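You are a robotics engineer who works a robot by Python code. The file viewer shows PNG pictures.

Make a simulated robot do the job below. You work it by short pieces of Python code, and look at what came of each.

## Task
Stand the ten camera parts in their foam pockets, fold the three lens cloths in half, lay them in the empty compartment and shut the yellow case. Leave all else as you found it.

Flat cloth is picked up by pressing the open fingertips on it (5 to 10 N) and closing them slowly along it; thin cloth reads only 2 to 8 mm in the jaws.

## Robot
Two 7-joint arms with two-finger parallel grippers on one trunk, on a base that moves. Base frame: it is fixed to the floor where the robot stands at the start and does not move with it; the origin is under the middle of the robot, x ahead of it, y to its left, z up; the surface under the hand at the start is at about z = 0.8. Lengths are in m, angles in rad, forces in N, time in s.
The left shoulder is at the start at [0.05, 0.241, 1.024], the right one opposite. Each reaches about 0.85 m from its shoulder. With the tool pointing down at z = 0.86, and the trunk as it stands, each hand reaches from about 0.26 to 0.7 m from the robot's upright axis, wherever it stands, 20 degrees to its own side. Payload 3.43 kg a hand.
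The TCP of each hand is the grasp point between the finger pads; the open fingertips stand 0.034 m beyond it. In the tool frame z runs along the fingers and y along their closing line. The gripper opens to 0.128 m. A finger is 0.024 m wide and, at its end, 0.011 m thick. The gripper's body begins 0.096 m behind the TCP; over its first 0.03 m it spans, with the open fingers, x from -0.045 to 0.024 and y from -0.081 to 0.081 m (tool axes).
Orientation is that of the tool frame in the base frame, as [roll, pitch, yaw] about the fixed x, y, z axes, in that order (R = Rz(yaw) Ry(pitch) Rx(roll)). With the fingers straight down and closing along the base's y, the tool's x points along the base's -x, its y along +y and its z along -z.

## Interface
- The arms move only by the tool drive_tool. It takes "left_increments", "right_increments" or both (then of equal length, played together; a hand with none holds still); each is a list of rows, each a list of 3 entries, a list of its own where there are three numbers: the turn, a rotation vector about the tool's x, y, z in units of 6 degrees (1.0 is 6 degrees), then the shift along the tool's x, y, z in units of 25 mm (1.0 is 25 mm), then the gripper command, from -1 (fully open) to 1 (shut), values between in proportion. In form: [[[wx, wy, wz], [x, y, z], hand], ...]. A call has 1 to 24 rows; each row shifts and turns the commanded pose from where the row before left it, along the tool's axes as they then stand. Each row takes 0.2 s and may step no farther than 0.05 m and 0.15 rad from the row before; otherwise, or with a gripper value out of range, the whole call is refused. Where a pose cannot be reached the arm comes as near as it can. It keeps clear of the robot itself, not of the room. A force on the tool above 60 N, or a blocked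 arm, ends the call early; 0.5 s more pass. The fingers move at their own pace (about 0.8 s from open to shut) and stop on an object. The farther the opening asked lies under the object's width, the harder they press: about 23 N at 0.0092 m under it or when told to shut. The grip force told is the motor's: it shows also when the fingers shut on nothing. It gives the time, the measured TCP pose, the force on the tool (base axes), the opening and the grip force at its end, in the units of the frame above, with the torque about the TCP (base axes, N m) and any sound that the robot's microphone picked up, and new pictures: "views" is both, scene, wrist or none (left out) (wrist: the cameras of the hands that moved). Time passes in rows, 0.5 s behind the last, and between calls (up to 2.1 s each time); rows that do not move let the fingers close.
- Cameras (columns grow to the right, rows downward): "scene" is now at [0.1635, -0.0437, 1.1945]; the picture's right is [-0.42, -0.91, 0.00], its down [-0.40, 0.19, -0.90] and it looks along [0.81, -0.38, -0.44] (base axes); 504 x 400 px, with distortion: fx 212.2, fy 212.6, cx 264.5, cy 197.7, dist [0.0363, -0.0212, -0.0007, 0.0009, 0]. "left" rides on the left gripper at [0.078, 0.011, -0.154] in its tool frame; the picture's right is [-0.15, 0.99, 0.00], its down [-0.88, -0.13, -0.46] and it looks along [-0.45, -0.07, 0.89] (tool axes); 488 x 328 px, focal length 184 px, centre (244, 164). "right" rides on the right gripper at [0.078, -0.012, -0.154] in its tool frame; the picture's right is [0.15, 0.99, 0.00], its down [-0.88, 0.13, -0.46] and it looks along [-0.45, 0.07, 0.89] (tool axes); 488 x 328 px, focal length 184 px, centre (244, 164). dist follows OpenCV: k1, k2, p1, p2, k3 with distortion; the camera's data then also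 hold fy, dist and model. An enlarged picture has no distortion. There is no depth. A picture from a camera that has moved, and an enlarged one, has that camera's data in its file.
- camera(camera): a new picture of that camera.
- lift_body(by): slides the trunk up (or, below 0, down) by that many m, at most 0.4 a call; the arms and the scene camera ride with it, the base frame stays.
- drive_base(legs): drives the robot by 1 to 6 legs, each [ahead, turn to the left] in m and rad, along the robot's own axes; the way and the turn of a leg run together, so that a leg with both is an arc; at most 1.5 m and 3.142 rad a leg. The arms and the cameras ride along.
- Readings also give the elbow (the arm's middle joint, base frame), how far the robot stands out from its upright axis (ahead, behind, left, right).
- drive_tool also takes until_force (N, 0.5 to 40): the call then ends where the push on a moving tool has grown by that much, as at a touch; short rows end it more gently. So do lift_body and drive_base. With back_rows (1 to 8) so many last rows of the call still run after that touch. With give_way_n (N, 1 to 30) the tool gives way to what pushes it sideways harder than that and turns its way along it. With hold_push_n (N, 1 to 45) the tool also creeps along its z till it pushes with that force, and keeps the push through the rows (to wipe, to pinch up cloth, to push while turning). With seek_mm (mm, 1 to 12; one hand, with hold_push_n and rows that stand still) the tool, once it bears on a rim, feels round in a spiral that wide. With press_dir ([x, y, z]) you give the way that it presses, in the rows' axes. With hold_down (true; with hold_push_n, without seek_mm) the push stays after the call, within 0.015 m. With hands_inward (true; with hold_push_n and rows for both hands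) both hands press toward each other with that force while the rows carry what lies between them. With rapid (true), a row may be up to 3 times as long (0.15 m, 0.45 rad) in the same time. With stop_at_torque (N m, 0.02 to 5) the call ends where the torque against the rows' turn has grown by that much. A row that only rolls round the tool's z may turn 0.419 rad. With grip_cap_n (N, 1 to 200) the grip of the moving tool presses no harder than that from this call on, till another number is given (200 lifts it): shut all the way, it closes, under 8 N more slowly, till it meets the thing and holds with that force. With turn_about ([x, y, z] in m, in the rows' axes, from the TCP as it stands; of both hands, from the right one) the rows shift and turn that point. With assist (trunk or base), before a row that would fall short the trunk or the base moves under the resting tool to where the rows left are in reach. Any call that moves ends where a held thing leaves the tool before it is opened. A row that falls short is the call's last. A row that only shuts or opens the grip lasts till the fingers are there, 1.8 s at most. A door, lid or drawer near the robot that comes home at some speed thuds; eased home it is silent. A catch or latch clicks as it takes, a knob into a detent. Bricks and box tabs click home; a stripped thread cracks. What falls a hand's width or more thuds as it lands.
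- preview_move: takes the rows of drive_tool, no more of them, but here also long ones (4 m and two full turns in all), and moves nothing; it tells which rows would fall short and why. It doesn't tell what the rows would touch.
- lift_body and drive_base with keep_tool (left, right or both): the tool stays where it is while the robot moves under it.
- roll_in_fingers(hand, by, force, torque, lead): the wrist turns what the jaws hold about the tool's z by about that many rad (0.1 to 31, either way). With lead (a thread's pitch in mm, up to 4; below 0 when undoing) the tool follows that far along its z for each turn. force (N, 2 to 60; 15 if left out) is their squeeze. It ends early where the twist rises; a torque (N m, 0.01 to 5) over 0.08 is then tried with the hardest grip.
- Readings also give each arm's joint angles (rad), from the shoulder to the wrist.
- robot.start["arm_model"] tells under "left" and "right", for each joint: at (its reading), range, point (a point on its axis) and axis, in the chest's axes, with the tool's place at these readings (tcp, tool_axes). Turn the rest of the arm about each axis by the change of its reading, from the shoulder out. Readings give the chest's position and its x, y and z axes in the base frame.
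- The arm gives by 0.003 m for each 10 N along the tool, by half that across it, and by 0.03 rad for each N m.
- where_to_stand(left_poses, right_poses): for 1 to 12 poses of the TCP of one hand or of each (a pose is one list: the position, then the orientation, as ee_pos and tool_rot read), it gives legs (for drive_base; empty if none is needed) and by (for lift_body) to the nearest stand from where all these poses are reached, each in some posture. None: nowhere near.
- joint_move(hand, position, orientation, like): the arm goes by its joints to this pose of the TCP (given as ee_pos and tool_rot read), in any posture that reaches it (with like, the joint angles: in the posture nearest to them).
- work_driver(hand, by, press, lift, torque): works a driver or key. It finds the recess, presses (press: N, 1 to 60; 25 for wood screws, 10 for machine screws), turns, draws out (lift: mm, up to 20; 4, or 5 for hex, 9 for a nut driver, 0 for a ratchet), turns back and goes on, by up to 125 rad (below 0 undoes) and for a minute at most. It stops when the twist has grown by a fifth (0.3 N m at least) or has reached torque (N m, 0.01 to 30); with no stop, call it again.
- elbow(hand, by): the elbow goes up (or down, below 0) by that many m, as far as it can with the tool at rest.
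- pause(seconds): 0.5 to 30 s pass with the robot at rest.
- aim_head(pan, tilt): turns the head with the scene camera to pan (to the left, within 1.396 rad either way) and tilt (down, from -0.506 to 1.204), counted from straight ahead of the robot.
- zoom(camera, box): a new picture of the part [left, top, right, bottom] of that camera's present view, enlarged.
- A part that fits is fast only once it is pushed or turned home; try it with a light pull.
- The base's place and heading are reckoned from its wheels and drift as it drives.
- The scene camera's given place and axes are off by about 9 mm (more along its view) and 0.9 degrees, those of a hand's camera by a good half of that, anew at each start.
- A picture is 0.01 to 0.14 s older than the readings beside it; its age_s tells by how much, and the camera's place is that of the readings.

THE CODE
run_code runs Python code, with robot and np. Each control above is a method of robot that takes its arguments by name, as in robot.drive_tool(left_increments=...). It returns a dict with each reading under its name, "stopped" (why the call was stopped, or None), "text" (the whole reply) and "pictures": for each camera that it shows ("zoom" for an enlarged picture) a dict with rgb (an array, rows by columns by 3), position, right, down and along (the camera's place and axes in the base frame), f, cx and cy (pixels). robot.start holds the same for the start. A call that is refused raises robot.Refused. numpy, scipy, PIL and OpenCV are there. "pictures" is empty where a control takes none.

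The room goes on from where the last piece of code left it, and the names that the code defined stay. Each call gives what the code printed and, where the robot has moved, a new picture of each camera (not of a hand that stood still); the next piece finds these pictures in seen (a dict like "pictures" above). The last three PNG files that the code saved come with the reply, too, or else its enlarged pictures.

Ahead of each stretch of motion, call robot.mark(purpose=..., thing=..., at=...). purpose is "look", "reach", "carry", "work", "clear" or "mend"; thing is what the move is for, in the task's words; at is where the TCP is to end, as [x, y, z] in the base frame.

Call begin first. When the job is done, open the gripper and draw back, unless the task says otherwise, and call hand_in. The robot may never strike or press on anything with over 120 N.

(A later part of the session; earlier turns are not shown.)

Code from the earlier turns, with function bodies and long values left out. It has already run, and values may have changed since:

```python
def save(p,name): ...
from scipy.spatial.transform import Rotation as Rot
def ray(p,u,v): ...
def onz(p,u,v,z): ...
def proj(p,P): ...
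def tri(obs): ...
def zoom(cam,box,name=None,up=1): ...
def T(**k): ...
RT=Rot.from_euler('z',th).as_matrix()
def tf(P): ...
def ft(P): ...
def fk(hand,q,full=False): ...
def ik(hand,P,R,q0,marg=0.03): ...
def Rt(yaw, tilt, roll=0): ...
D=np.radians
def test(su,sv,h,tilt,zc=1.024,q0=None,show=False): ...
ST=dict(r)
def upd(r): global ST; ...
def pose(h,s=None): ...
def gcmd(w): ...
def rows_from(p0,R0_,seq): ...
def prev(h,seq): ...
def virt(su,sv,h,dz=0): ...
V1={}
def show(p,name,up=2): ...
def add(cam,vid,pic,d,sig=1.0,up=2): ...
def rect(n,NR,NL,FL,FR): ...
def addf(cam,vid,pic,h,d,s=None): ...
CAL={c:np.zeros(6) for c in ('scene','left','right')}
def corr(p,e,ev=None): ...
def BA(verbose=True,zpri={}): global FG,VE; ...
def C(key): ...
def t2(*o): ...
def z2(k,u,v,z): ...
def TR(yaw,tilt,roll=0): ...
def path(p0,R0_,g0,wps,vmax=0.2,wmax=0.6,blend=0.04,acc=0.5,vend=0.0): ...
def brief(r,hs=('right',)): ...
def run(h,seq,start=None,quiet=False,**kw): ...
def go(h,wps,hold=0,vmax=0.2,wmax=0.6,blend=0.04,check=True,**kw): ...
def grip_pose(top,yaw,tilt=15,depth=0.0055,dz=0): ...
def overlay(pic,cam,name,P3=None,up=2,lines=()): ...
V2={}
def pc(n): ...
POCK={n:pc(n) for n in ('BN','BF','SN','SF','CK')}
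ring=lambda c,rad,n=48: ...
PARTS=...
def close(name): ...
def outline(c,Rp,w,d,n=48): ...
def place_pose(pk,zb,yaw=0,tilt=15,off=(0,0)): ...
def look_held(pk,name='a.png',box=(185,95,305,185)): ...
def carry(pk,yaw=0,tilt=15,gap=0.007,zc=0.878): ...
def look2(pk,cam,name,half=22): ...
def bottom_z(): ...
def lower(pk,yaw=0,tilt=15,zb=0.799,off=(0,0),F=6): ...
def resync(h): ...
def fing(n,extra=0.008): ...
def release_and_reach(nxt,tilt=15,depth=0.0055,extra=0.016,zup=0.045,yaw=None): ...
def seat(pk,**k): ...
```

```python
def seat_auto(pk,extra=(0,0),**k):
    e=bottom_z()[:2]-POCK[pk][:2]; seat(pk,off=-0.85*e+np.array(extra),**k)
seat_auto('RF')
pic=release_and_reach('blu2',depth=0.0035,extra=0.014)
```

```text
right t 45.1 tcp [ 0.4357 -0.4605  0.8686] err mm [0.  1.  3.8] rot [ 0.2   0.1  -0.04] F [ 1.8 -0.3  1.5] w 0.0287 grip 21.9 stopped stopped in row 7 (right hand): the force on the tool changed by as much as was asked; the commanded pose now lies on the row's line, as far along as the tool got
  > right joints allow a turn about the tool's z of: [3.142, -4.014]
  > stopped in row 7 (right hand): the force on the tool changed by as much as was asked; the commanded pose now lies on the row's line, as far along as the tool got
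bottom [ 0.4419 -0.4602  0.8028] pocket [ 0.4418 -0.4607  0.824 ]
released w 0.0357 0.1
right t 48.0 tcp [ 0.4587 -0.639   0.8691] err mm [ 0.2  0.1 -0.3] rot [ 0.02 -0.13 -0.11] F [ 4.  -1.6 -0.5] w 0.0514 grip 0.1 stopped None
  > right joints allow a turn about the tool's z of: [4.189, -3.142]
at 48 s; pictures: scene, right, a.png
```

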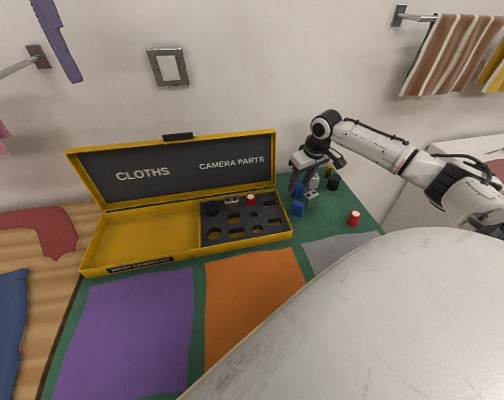

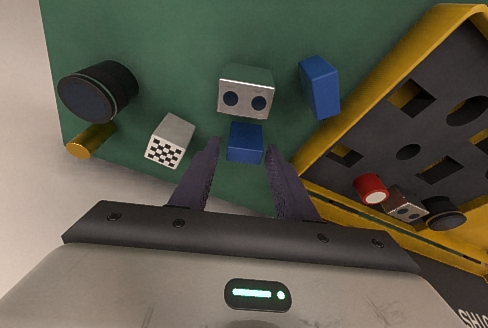

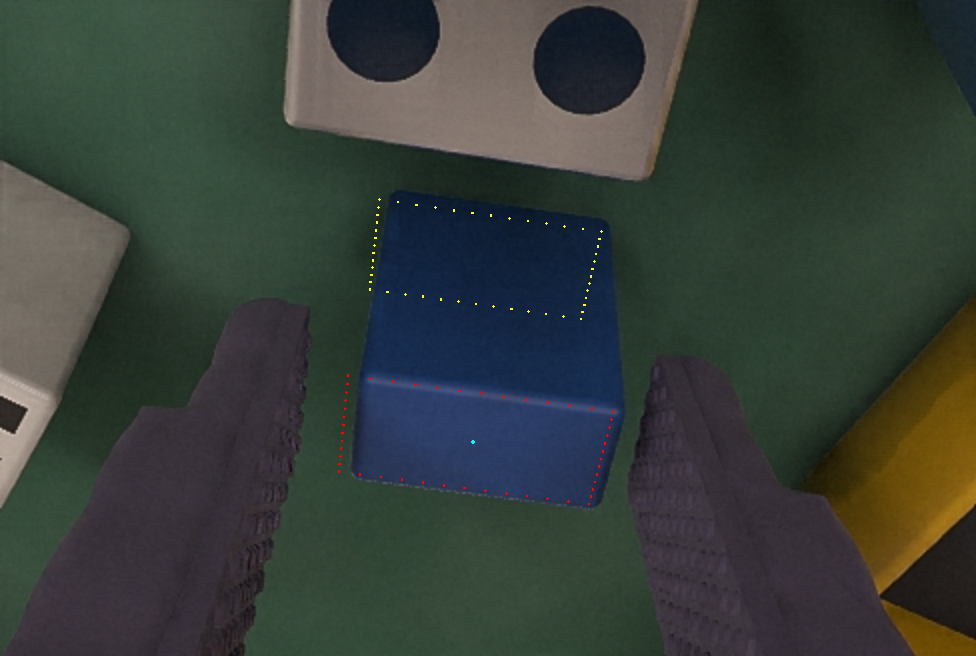

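```python
picb=pic
def ov_part(pic,cam,n,name):
    pt=PARTS[n]; Rp=RT@Rot.from_euler('z',D(pt['yaw'])).as_matrix(); top=ft(pt['top'])
    overlay(pic,cam,name,{'t':top},lines=[(outline(top,Rp,pt['w'],pt['d']),(255,0,0)),(outline(np.r_[top[:2],0.80],Rp,pt['w'],pt['d']),(255,255,0))])
def zoom_at(cam,P,hw=42,hh=28):
    full=robot.camera(camera=cam)['pictures'][cam]; u,v=proj(corr(full,CAL[cam]),P); return zoom(cam,[u-hw,v-hh,u+hw,v+hh])
ps=zoom_at('scene',ft(PARTS['blu2']['top'])); ov_part(ps,'scene','blu2','a.png')
ov_part(V1['s_parts'],'scene','blu2','b.png'); ov_part(V2['parts'],'right','blu2','c.png')
q=corr(picb,CAL['right'])
print([tf(onz(q,u/2,v/2,0.80)) for u,v in [(391,189),(609,220)]])
for z in (0.848,0.85,0.852): print(z,[tf(onz(q,u/2,v/2,z)) for u,v in [(361,376),(625,411),(599,510),(350,477)]])
```

```text
[array([ 0.4595, -0.657 ,  0.8   ]), array([ 0.4471, -0.6221,  0.8   ])]
0.848 [array([ 0.4627, -0.6559,  0.848 ]), array([ 0.4498, -0.62  ,  0.848 ]), array([ 0.4681, -0.6133,  0.848 ]), array([ 0.4808, -0.6496,  0.848 ])]
0.85 [array([ 0.4612, -0.6564,  0.85  ]), array([ 0.4485, -0.6209,  0.85  ]), array([ 0.4666, -0.6143,  0.85  ]), array([ 0.4791, -0.6501,  0.85  ])]
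0.852 [array([ 0.4598, -0.6568,  0.852 ]), array([ 0.4473, -0.6218,  0.852 ]), array([ 0.4651, -0.6153,  0.852 ]), array([ 0.4774, -0.6506,  0.852 ])]
at 48 s; pictures: a.png, b.png, c.png
```

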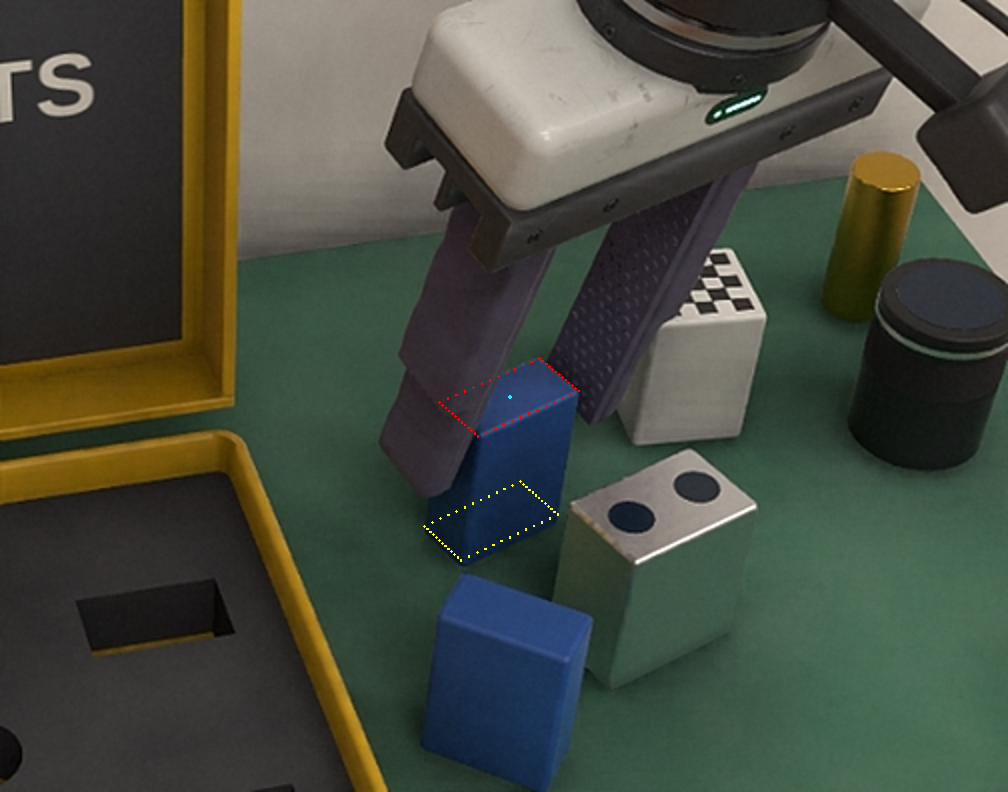

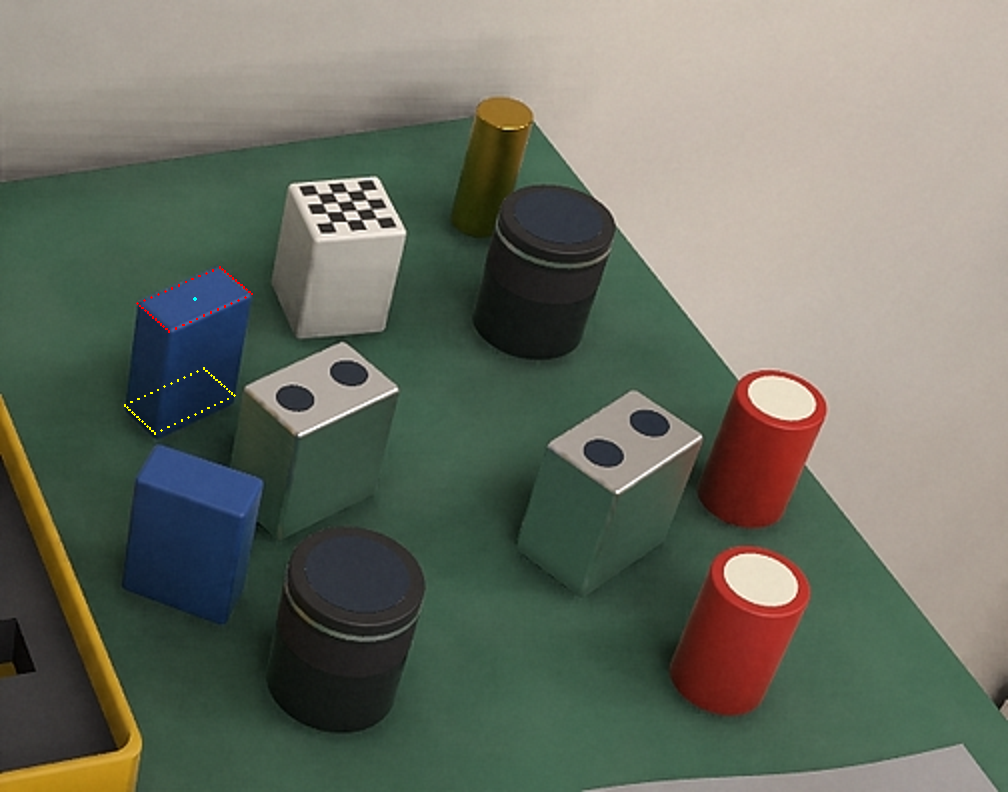

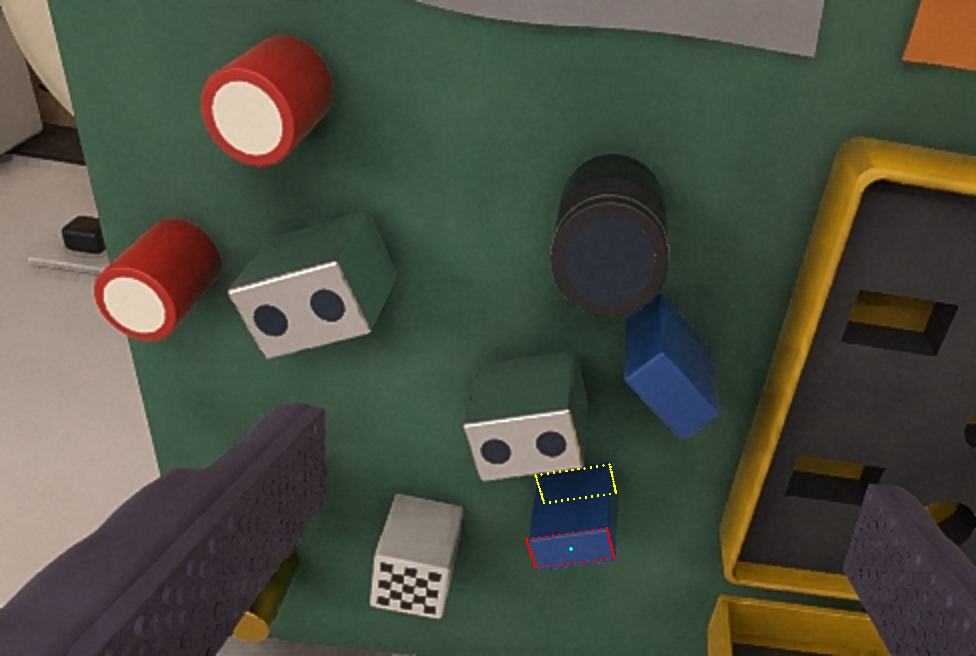

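```python
PARTS['blu2']['top']=PARTS['blu2']['top']+[-0.0005,-0.0002,0]
close('blu2'); assert 0.034<ST['right_width']<0.040
r=carry('BF',gap=0.004); pic=look_held('BF',box=(200,105,290,172)); _=look2('BF','scene','b.png')
```

```text
right t 48.9 tcp [ 0.458  -0.6385  0.8687] err mm [-0.6  0.5 -0.7] rot [ 0.04 -0.18 -0.11] F [ 3.6 -1.5 -0.4] w 0.0371 grip 22.9 stopped None
  > left_mean force: [-1.47, 1.39, -0.12]
  > right_mean force: [3.11, -2.32, -0.37]
  > right joints allow a turn about the tool's z of: [4.189, -3.142]
rel mm [-0.8356 -0.6985 19.9143]
right t 51.1 tcp [ 0.4181 -0.5191  0.8978] err mm [ 0.   0.7 -0.4] rot [0.31 0.28 0.16] F [ 2.3 -0.3 -0.6] w 0.0371 grip 23.3 stopped None
  > right joints allow a turn about the tool's z of: [2.443, -4.014]
bottom vs pocket mm [-0.3  1.1  3.6]
at 51 s; pictures: scene, right, a.png, b.png
```

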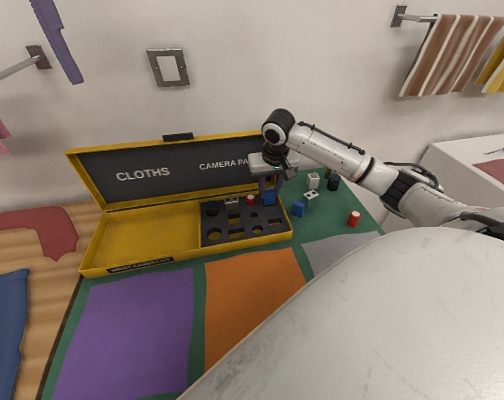

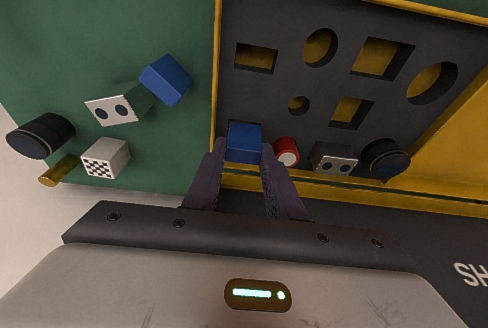

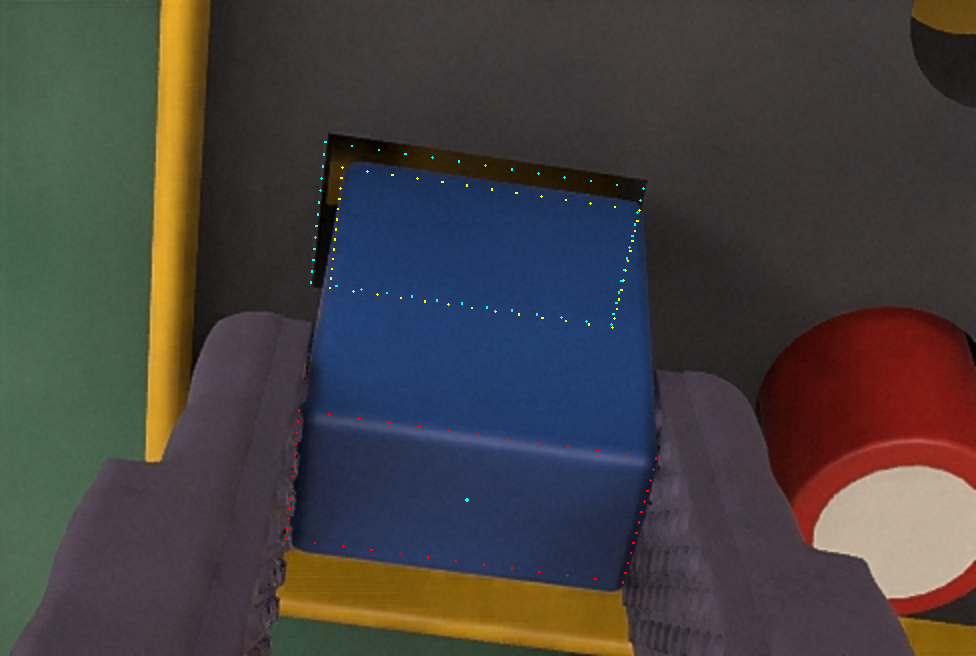

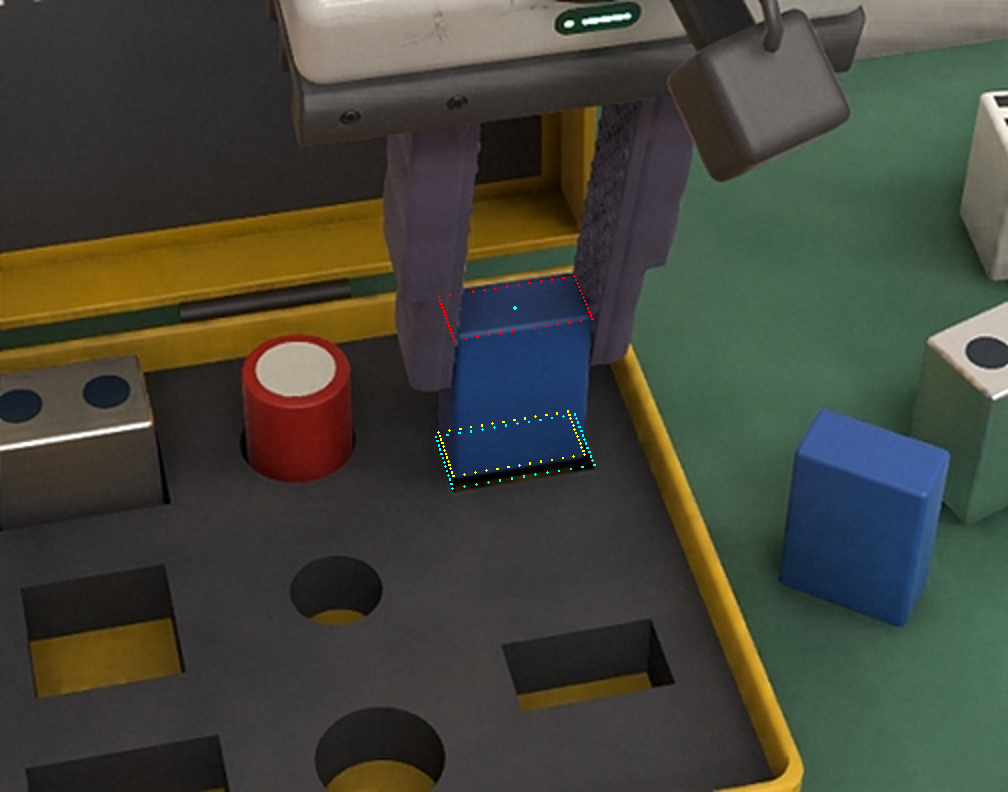

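```python
seat_auto('BF')
pic=release_and_reach('chk',extra=0.014)
```

```text
right t 53.0 tcp [ 0.4185 -0.5203  0.8729] err mm [0.1 0.6 3.9] rot [ 0.2  -0.18  0.13] F [ 2.9 -1.2 -0.7] w 0.0371 grip 23.1 stopped stopped in row 6 (right hand): the force on the tool changed by as much as was asked; the commanded pose now lies on the row's line, as far along as the tool got
  > right joints allow a turn about the tool's z of: [3.316, -4.014]
  > stopped in row 6 (right hand): the force on the tool changed by as much as was asked; the commanded pose now lies on the row's line, as far along as the tool got
bottom [ 0.4245 -0.52    0.8029] pocket [ 0.4239 -0.5199  0.824 ]
released w 0.0441 0.1
right t 56.2 tcp [ 0.4989 -0.7119  0.8648] err mm [ 0.2  0.3 -0.7] rot [0.11 0.21 0.33] F [ 1.3 -1.2 -0.6] w 0.0493 grip 0.1 stopped None
  > right joints allow a turn about the tool's z of: [3.665, -3.491]
at 56 s; pictures: scene, right, a.png
```

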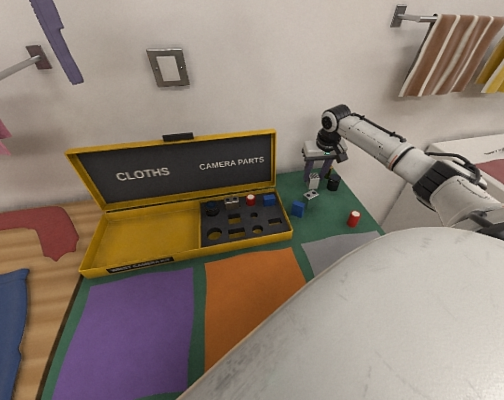

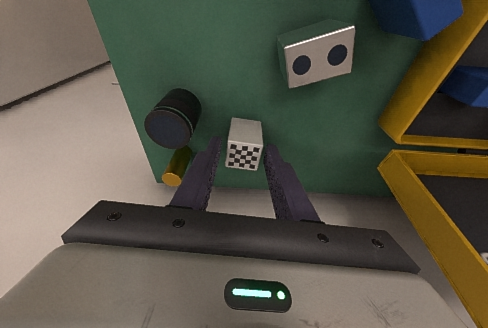

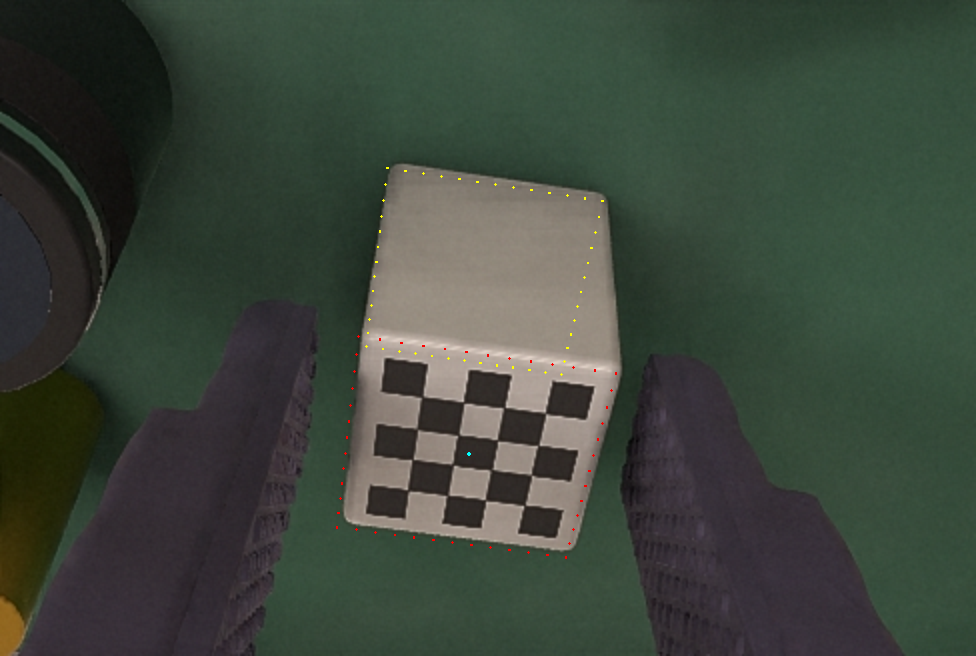

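```python
PARTS['chk']['top']=PARTS['chk']['top']+[-0.0006,0,0]
close('chk'); assert 0.031<ST['right_width']<0.038
r=carry('CK',gap=0.004); pic=look_held('CK',box=(200,105,290,172))
```

```text
right t 57.2 tcp [ 0.4989 -0.7118  0.8648] err mm [ 0.2  0.4 -0.7] rot [ 0.04  0.21 -0.2 ] F [ 1.4 -1.7 -0.2] w 0.035 grip 23.0 stopped None
  > left_mean force: [-2.11, 1.76, -0.3]
  > right_mean force: [1.0, -1.81, -0.28]
  > right joints allow a turn about the tool's z of: [3.665, -3.491]
rel mm [-0.9594 -0.4643 17.8529]
right t 60.4 tcp [ 0.377  -0.3974  0.8939] err mm [-1.  -0.  -0.4] rot [ 0.09 -0.07 -0.18] F [ 1.8 -1.3 -1.8] w 0.035 grip 22.8 stopped None
  > right joints allow a turn about the tool's z of: [2.094, -4.363]
bottom vs pocket mm [-1.   0.1  3.6]
at 60 s; pictures: scene, right, a.png
```

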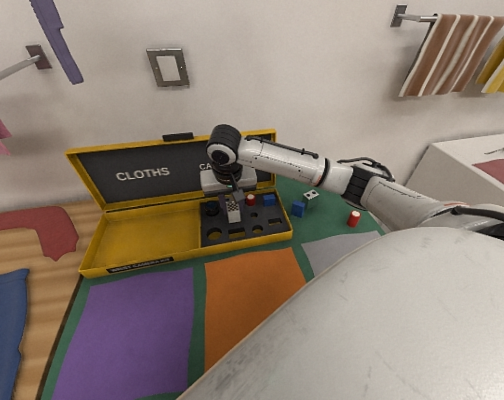

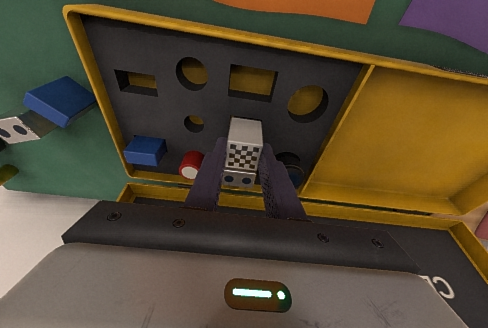

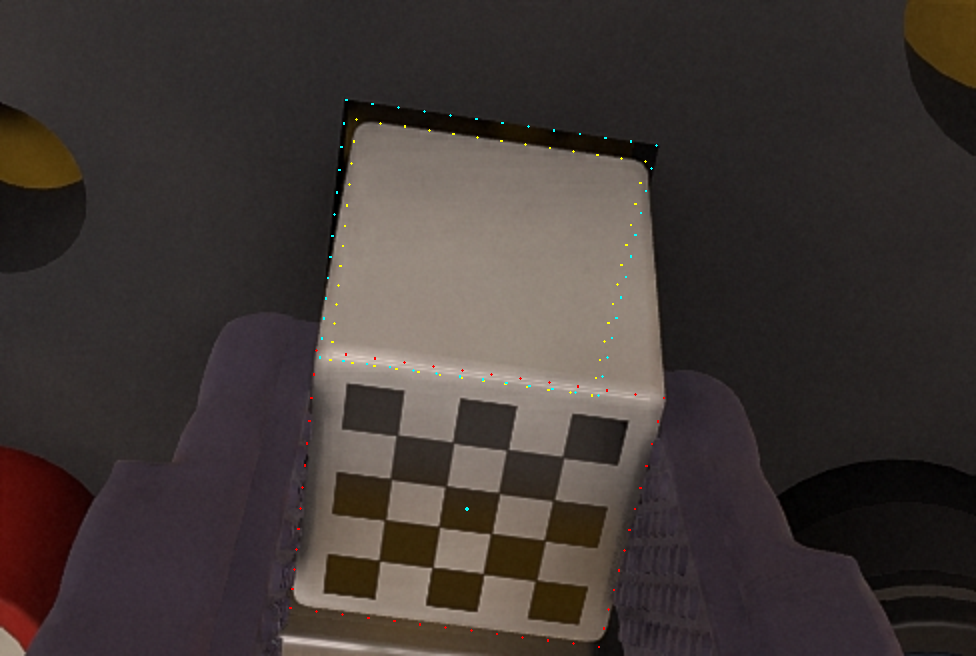

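```python
seat_auto('CK')
pic=release_and_reach('gold',tilt=20,yaw=0,extra=0.016)
```

```text
right t 62.3 tcp [ 0.3781 -0.3969  0.8693] err mm [-0.8  0.5  4.2] rot [ 0.09 -0.13 -0.07] F [ 2.1  0.7 -0.1] w 0.035 grip 23.1 stopped stopped in row 6 (right hand): the force on the tool changed by as much as was asked; the commanded pose now lies on the row's line, as far along as the tool got
  > right joints allow a turn about the tool's z of: [2.793, -4.363]
  > stopped in row 6 (right hand): the force on the tool changed by as much as was asked; the commanded pose now lies on the row's line, as far along as the tool got
bottom [ 0.384  -0.3968  0.8032] pocket [ 0.3838 -0.3974  0.8247]
released w 0.0409 0.1
right t 66.4 tcp [ 0.5324 -0.7925  0.8699] err mm [-0.1  0.5 -0.6] rot [0.19 0.   0.04] F [ 2.5 -1.1  0.7] w 0.0381 grip 0.1 stopped None
  > right joints allow a turn about the tool's z of: [2.967, -3.142]
at 66 s; pictures: scene, right, a.png
```

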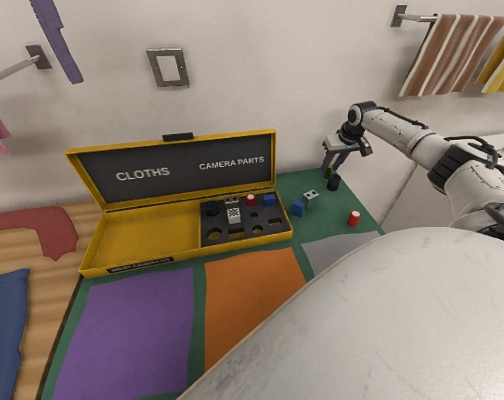

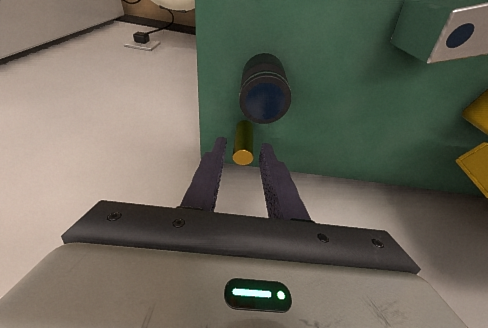

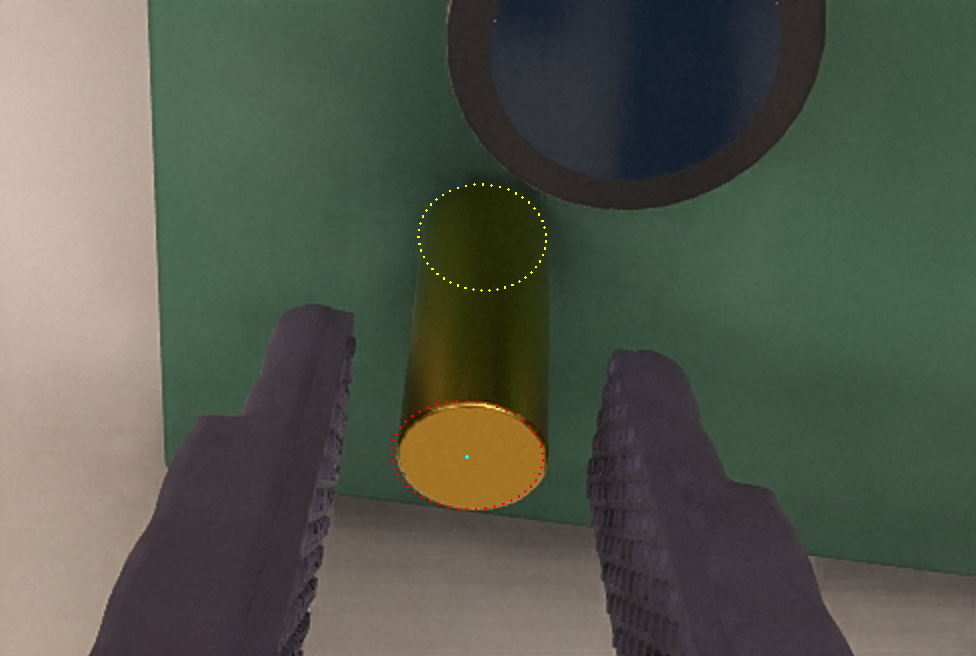

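```python
close('gold'); assert 0.018<ST['right_width']<0.024
r=carry('GD',tilt=20,gap=0.004); pic=look_held('GD',box=(200,105,290,172))
```

```text
right t 67.4 tcp [ 0.5325 -0.7926  0.8704] err mm [ 0.   0.5 -0.1] rot [ 0.09 -0.11 -0.  ] F [ 2.7 -1.9  0.7] w 0.0213 grip 23.2 stopped None
  > left_mean force: [-2.84, 1.65, -0.41]
  > right_mean force: [2.1, -2.3, 0.54]
  > right joints allow a turn about the tool's z of: [2.967, -3.142]
rel mm [-1.86   -0.4833 18.7543]
right t 70.8 tcp [ 0.3755 -0.4601  0.8996] err mm [-0.5  0.4 -0.3] rot [ 0.19 -0.11  0.04] F [ 0.3 -1.3 -2.5] w 0.0213 grip 23.1 stopped None
  > right joints allow a turn about the tool's z of: [2.269, -4.363]
bottom vs pocket mm [-0.4  0.6  3.7]
at 71 s; pictures: scene, right, a.png
```

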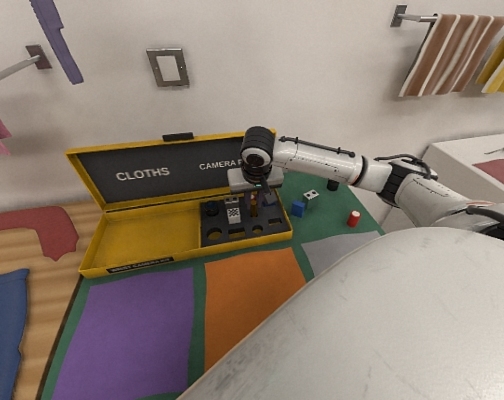

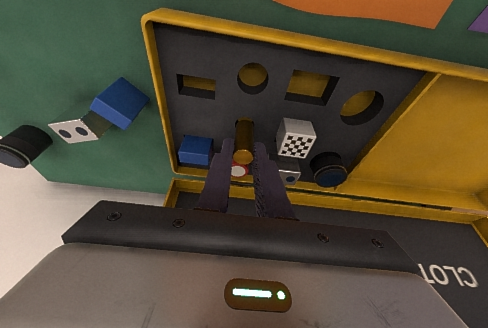

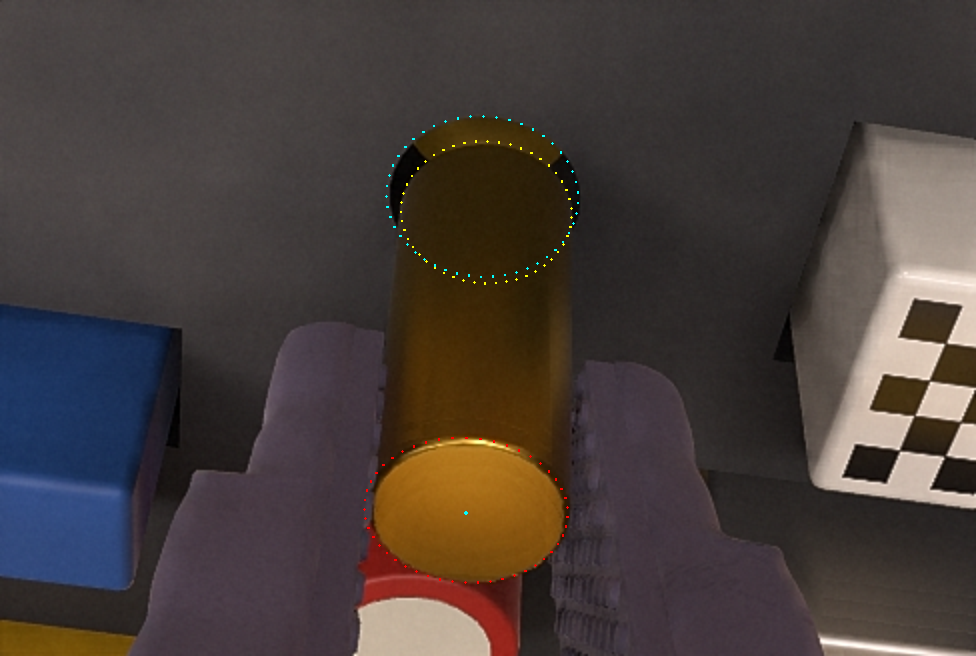

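```python
seat_auto('GD',tilt=20)
pic=release_and_reach('lens2',depth=0.004,yaw=0,extra=0.016)
```

```text
right t 72.7 tcp [ 0.3752 -0.4605  0.8748] err mm [-1.1  0.5  4.1] rot [ 0.19 -0.11  0.04] F [1.6 0.5 0.4] w 0.0213 grip 23.6 stopped stopped in row 6 (right hand): the force on the tool changed by as much as was asked; the commanded pose now lies on the row's line, as far along as the tool got
  > right joints allow a turn about the tool's z of: [3.142, -4.363]
  > stopped in row 6 (right hand): the force on the tool changed by as much as was asked; the commanded pose now lies on the row's line, as far along as the tool got
bottom [ 0.3834 -0.4604  0.8031] pocket [ 0.3841 -0.4606  0.8239]
released w 0.0283 0.0
right t 76.6 tcp [ 0.4697 -0.7835  0.8707] err mm [-0.5  0.9 -0.8] rot [ 0.03 -0.13  0.2 ] F [ 4.2 -1.6 -0.1] w 0.0581 grip 0.1 stopped None
  > right joints allow a turn about the tool's z of: [2.618, -3.142]
at 77 s; pictures: scene, right, a.png
```

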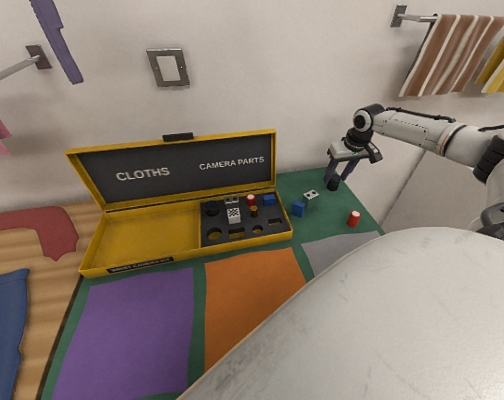

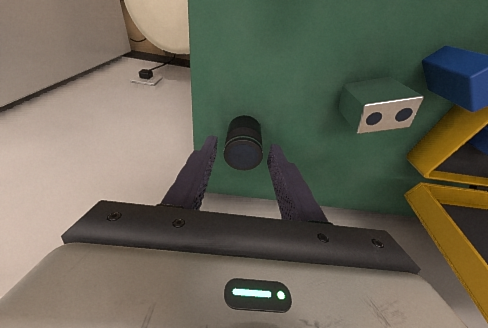

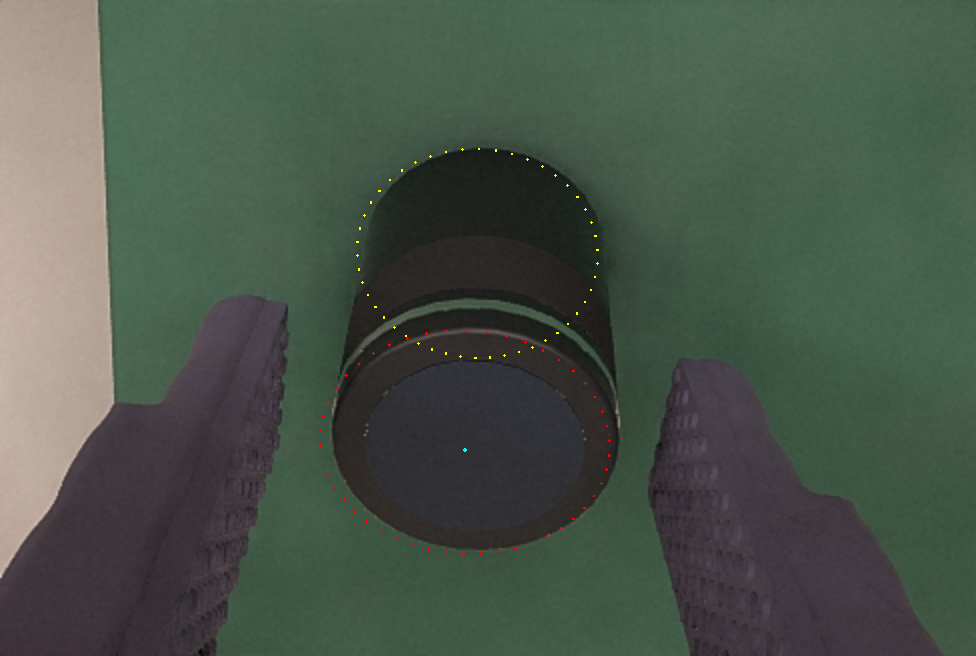

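```python
PARTS['lens2']['top']=PARTS['lens2']['top']+[-0.0005,0,0]
close('lens2'); assert 0.038<ST['right_width']<0.044
r=carry('LN',gap=0.004); pic=look_held('LN',box=(200,105,290,172))
```

```text
right t 77.5 tcp [ 0.4698 -0.7835  0.8714] err mm [-0.4  1.  -0.1] rot [ 0.03 -0.13  0.2 ] F [ 4.6 -1.5  0.3] w 0.0409 grip 22.1 stopped None
  > left_mean force: [-1.7, 1.0, -0.22]
  > right_mean force: [3.71, -2.82, 0.0]
  > right joints allow a turn about the tool's z of: [2.618, -3.142]
rel mm [-0.9021 -0.9976 20.0491]
right t 81.5 tcp [ 0.3317 -0.3309  0.9005] err mm [-0.9  0.2 -0.4] rot [0.31 0.22 0.05] F [ 4.1 -1.3 -2.1] w 0.0409 grip 21.6 stopped None
  > right joints allow a turn about the tool's z of: [1.745, -4.538]
bottom vs pocket mm [-1.1  0.6  3.6]
at 81 s; pictures: scene, right, a.png
```

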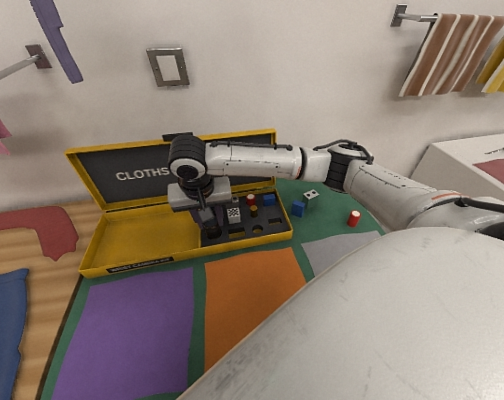

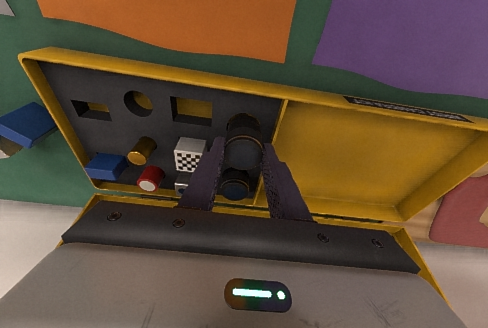

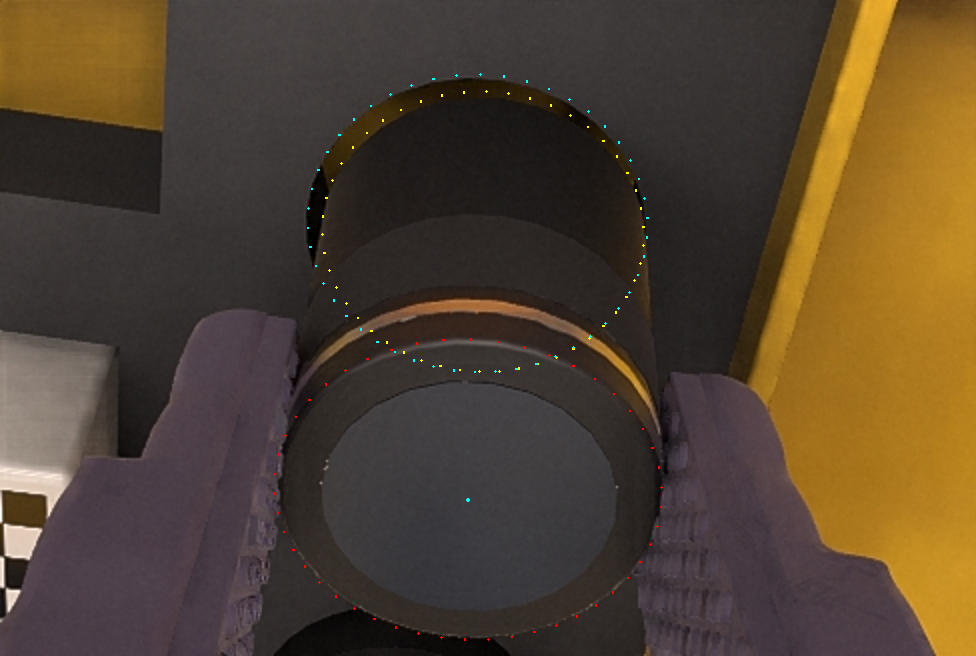

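```python
seat_auto('LN')
pic=release_and_reach('sil1',extra=0.013)
```

```text
right t 83.4 tcp [ 0.3317 -0.331   0.876 ] err mm [-1.8  0.6  4.3] rot [ 0.09 -0.01  0.1 ] F [ 1.3 -0.7 -0.2] w 0.0409 grip 22.0 stopped stopped in row 6 (right hand): the force on the tool changed by as much as was asked; the commanded pose now lies on the row's line, as far along as the tool got
  > right joints allow a turn about the tool's z of: [1.92, -4.538]
  > stopped in row 6 (right hand): the force on the tool changed by as much as was asked; the commanded pose now lies on the row's line, as far along as the tool got
bottom [ 0.3377 -0.331   0.8033] pocket [ 0.3385 -0.3311  0.8242]
released w 0.0479 0.0
right t 87.5 tcp [ 0.4049 -0.6651  0.8675] err mm [-0.5  0.9 -0. ] rot [-0.09  0.2   0.16] F [ 3.3 -2.  -0.3] w 0.0577 grip 0.0 stopped None
  > right joints allow a turn about the tool's z of: [2.618, -3.316]
at 87 s; pictures: scene, right, a.png
```

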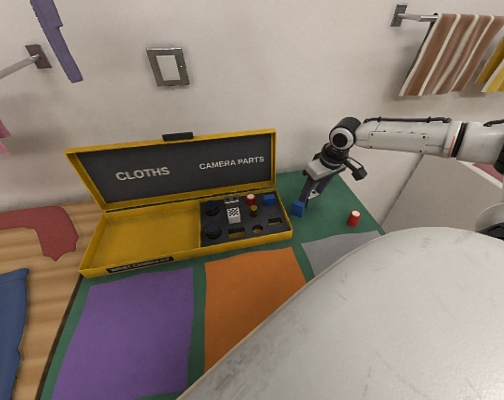

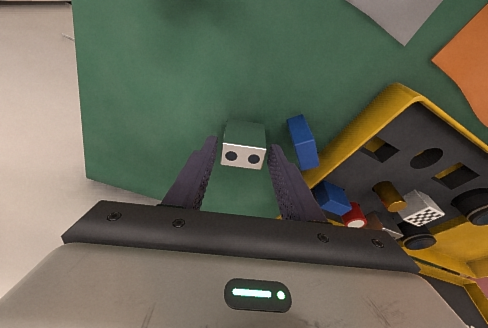

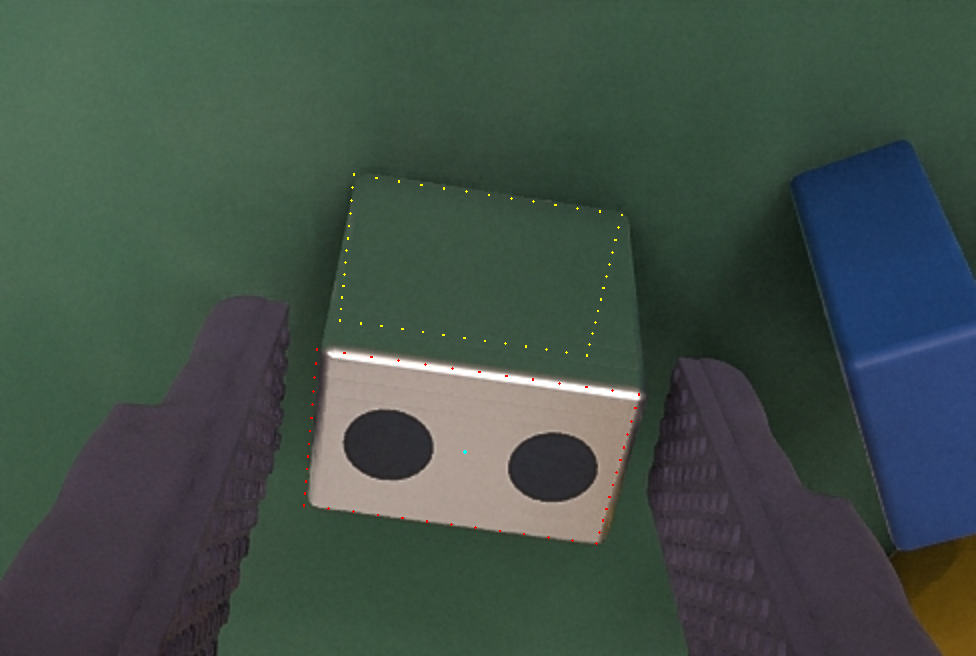

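```python
close('sil1'); assert 0.041<ST['right_width']<0.047
r=carry('SN',gap=0.004); pic=look_held('SN',box=(200,105,290,172))
```

```text
right t 88.4 tcp [ 0.4048 -0.665   0.8674] err mm [-0.5  1.  -0.1] rot [-0.09  0.2   0.16] F [ 3.4 -2.  -0.1] w 0.0455 grip 23.3 stopped None
  > left_mean force: [-0.49, 1.88, -0.65]
  > right_mean force: [2.64, -2.87, -0.08]
  > right joints allow a turn about the tool's z of: [2.618, -3.316]
rel mm [-1.7064 -1.1406 18.6213]
right t 91.4 tcp [ 0.3185 -0.3969  0.8966] err mm [-0.5  0.5 -0.3] rot [ 0.09 -0.01  0.39] F [ 0.8 -0.7 -0.9] w 0.0451 grip 23.4 stopped None
  > right joints allow a turn about the tool's z of: [1.745, -4.538]
bottom vs pocket mm [-0.5  0.7  3.7]
at 91 s; pictures: scene, right, a.png
```

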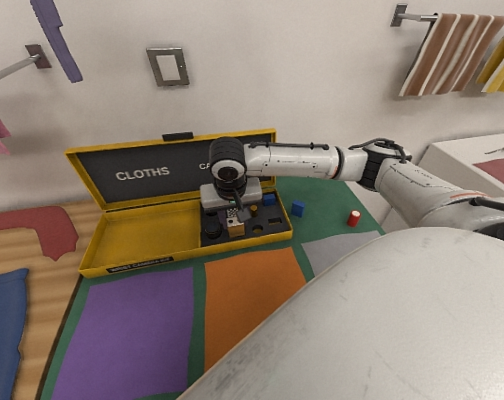

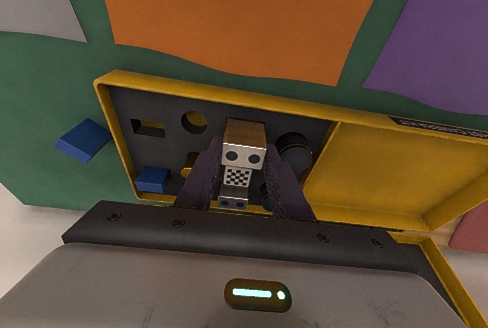

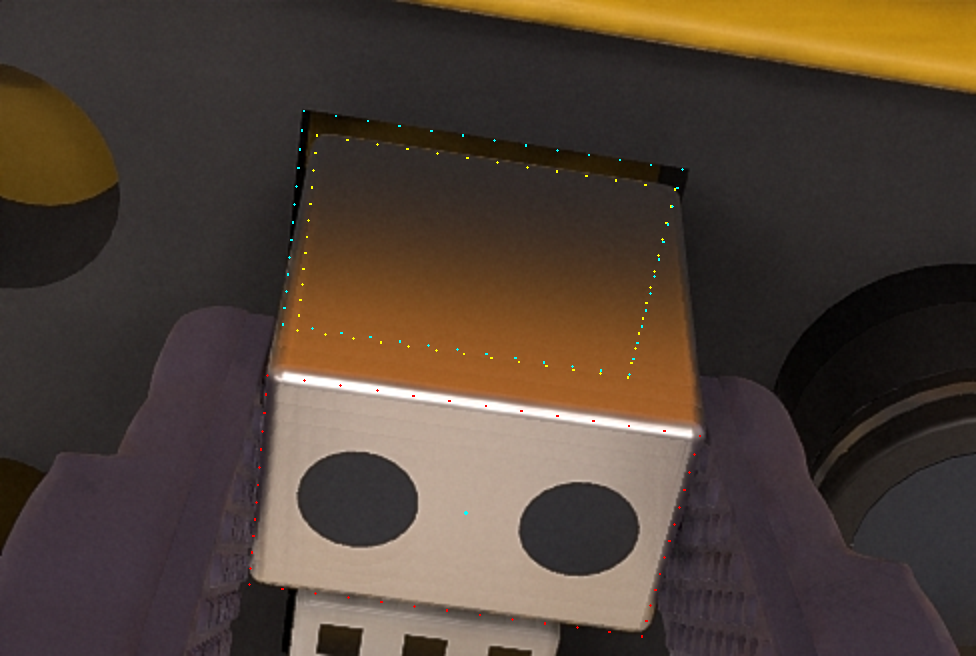

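```python
seat_auto('SN',extra=(0.0002,0.0002))
pic=release_and_reach('red1',yaw=0,extra=0.016)
```

```text
right t 93.5 tcp [ 0.3192 -0.3966  0.8716] err mm [-0.5  1.1  3.9] rot [ 0.09 -0.01 -0.07] F [ 1.8 -0.6 -0.7] w 0.0451 grip 23.2 stopped stopped in row 6 (right hand): the force on the tool changed by as much as was asked; the commanded pose now lies on the row's line, as far along as the tool got
  > right joints allow a turn about the tool's z of: [1.92, -4.538]
  > stopped in row 6 (right hand): the force on the tool changed by as much as was asked; the commanded pose now lies on the row's line, as far along as the tool got
bottom [ 0.3259 -0.3965  0.8029] pocket [ 0.3257 -0.3974  0.8243]
released w 0.0514 0.1
right t 97.5 tcp [ 0.2918 -0.7634  0.8652] err mm [-0.2  1.1 -0.3] rot [ 0.09 -0.01 -0.01] F [ 2.3 -0.7 -1.5] w 0.0462 grip 0.0 stopped None
  > right joints allow a turn about the tool's z of: [2.269, -3.665]
at 98 s; pictures: scene, right, a.png
```

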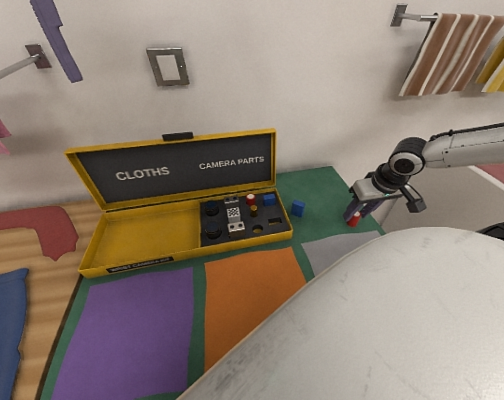

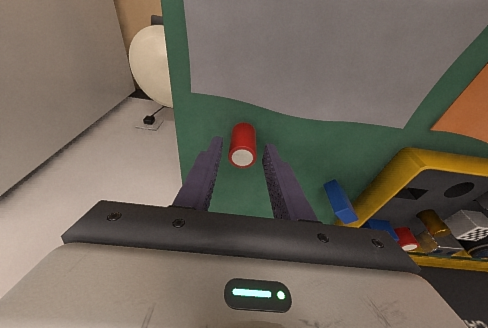

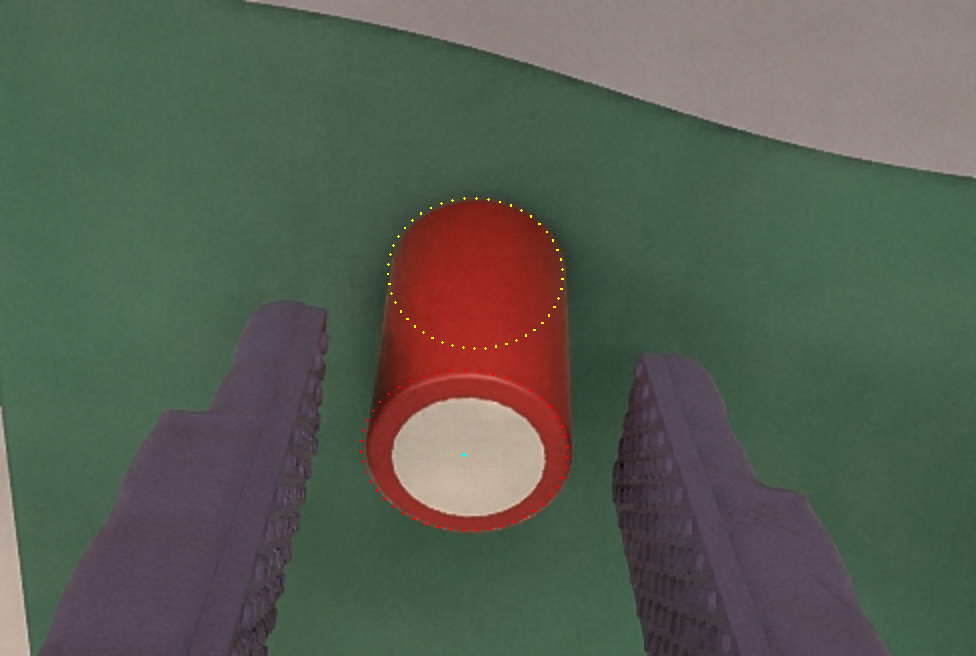

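```python
close('red1'); assert 0.025<ST['right_width']<0.032
r=carry('RN',gap=0.004); pic=look_held('RN',box=(200,105,290,172))
```

```text
right t 98.7 tcp [ 0.2917 -0.7632  0.8653] err mm [-0.4  1.2 -0.2] rot [ 0.09 -0.01 -0.01] F [ 1.7 -1.  -1.5] w 0.0287 grip 21.5 stopped None
  > left_mean force: [0.0, 0.6, -0.47]
  > right_mean force: [1.67, -1.29, -1.39]
  > right joints allow a turn about the tool's z of: [2.269, -3.665]
rel mm [-1.8528 -1.2622 18.5806]
right t 101.7 tcp [ 0.3186 -0.4591  0.8944] err mm [-0.4  1.1 -0.4] rot [ 0.2  -0.01 -0.04] F [ 1.8  0.2 -0.3] w 0.0287 grip 21.3 stopped None
  > right joints allow a turn about the tool's z of: [1.92, -4.538]
bottom vs pocket mm [-0.4  1.3  3.6]
at 102 s; pictures: scene, right, a.png
```

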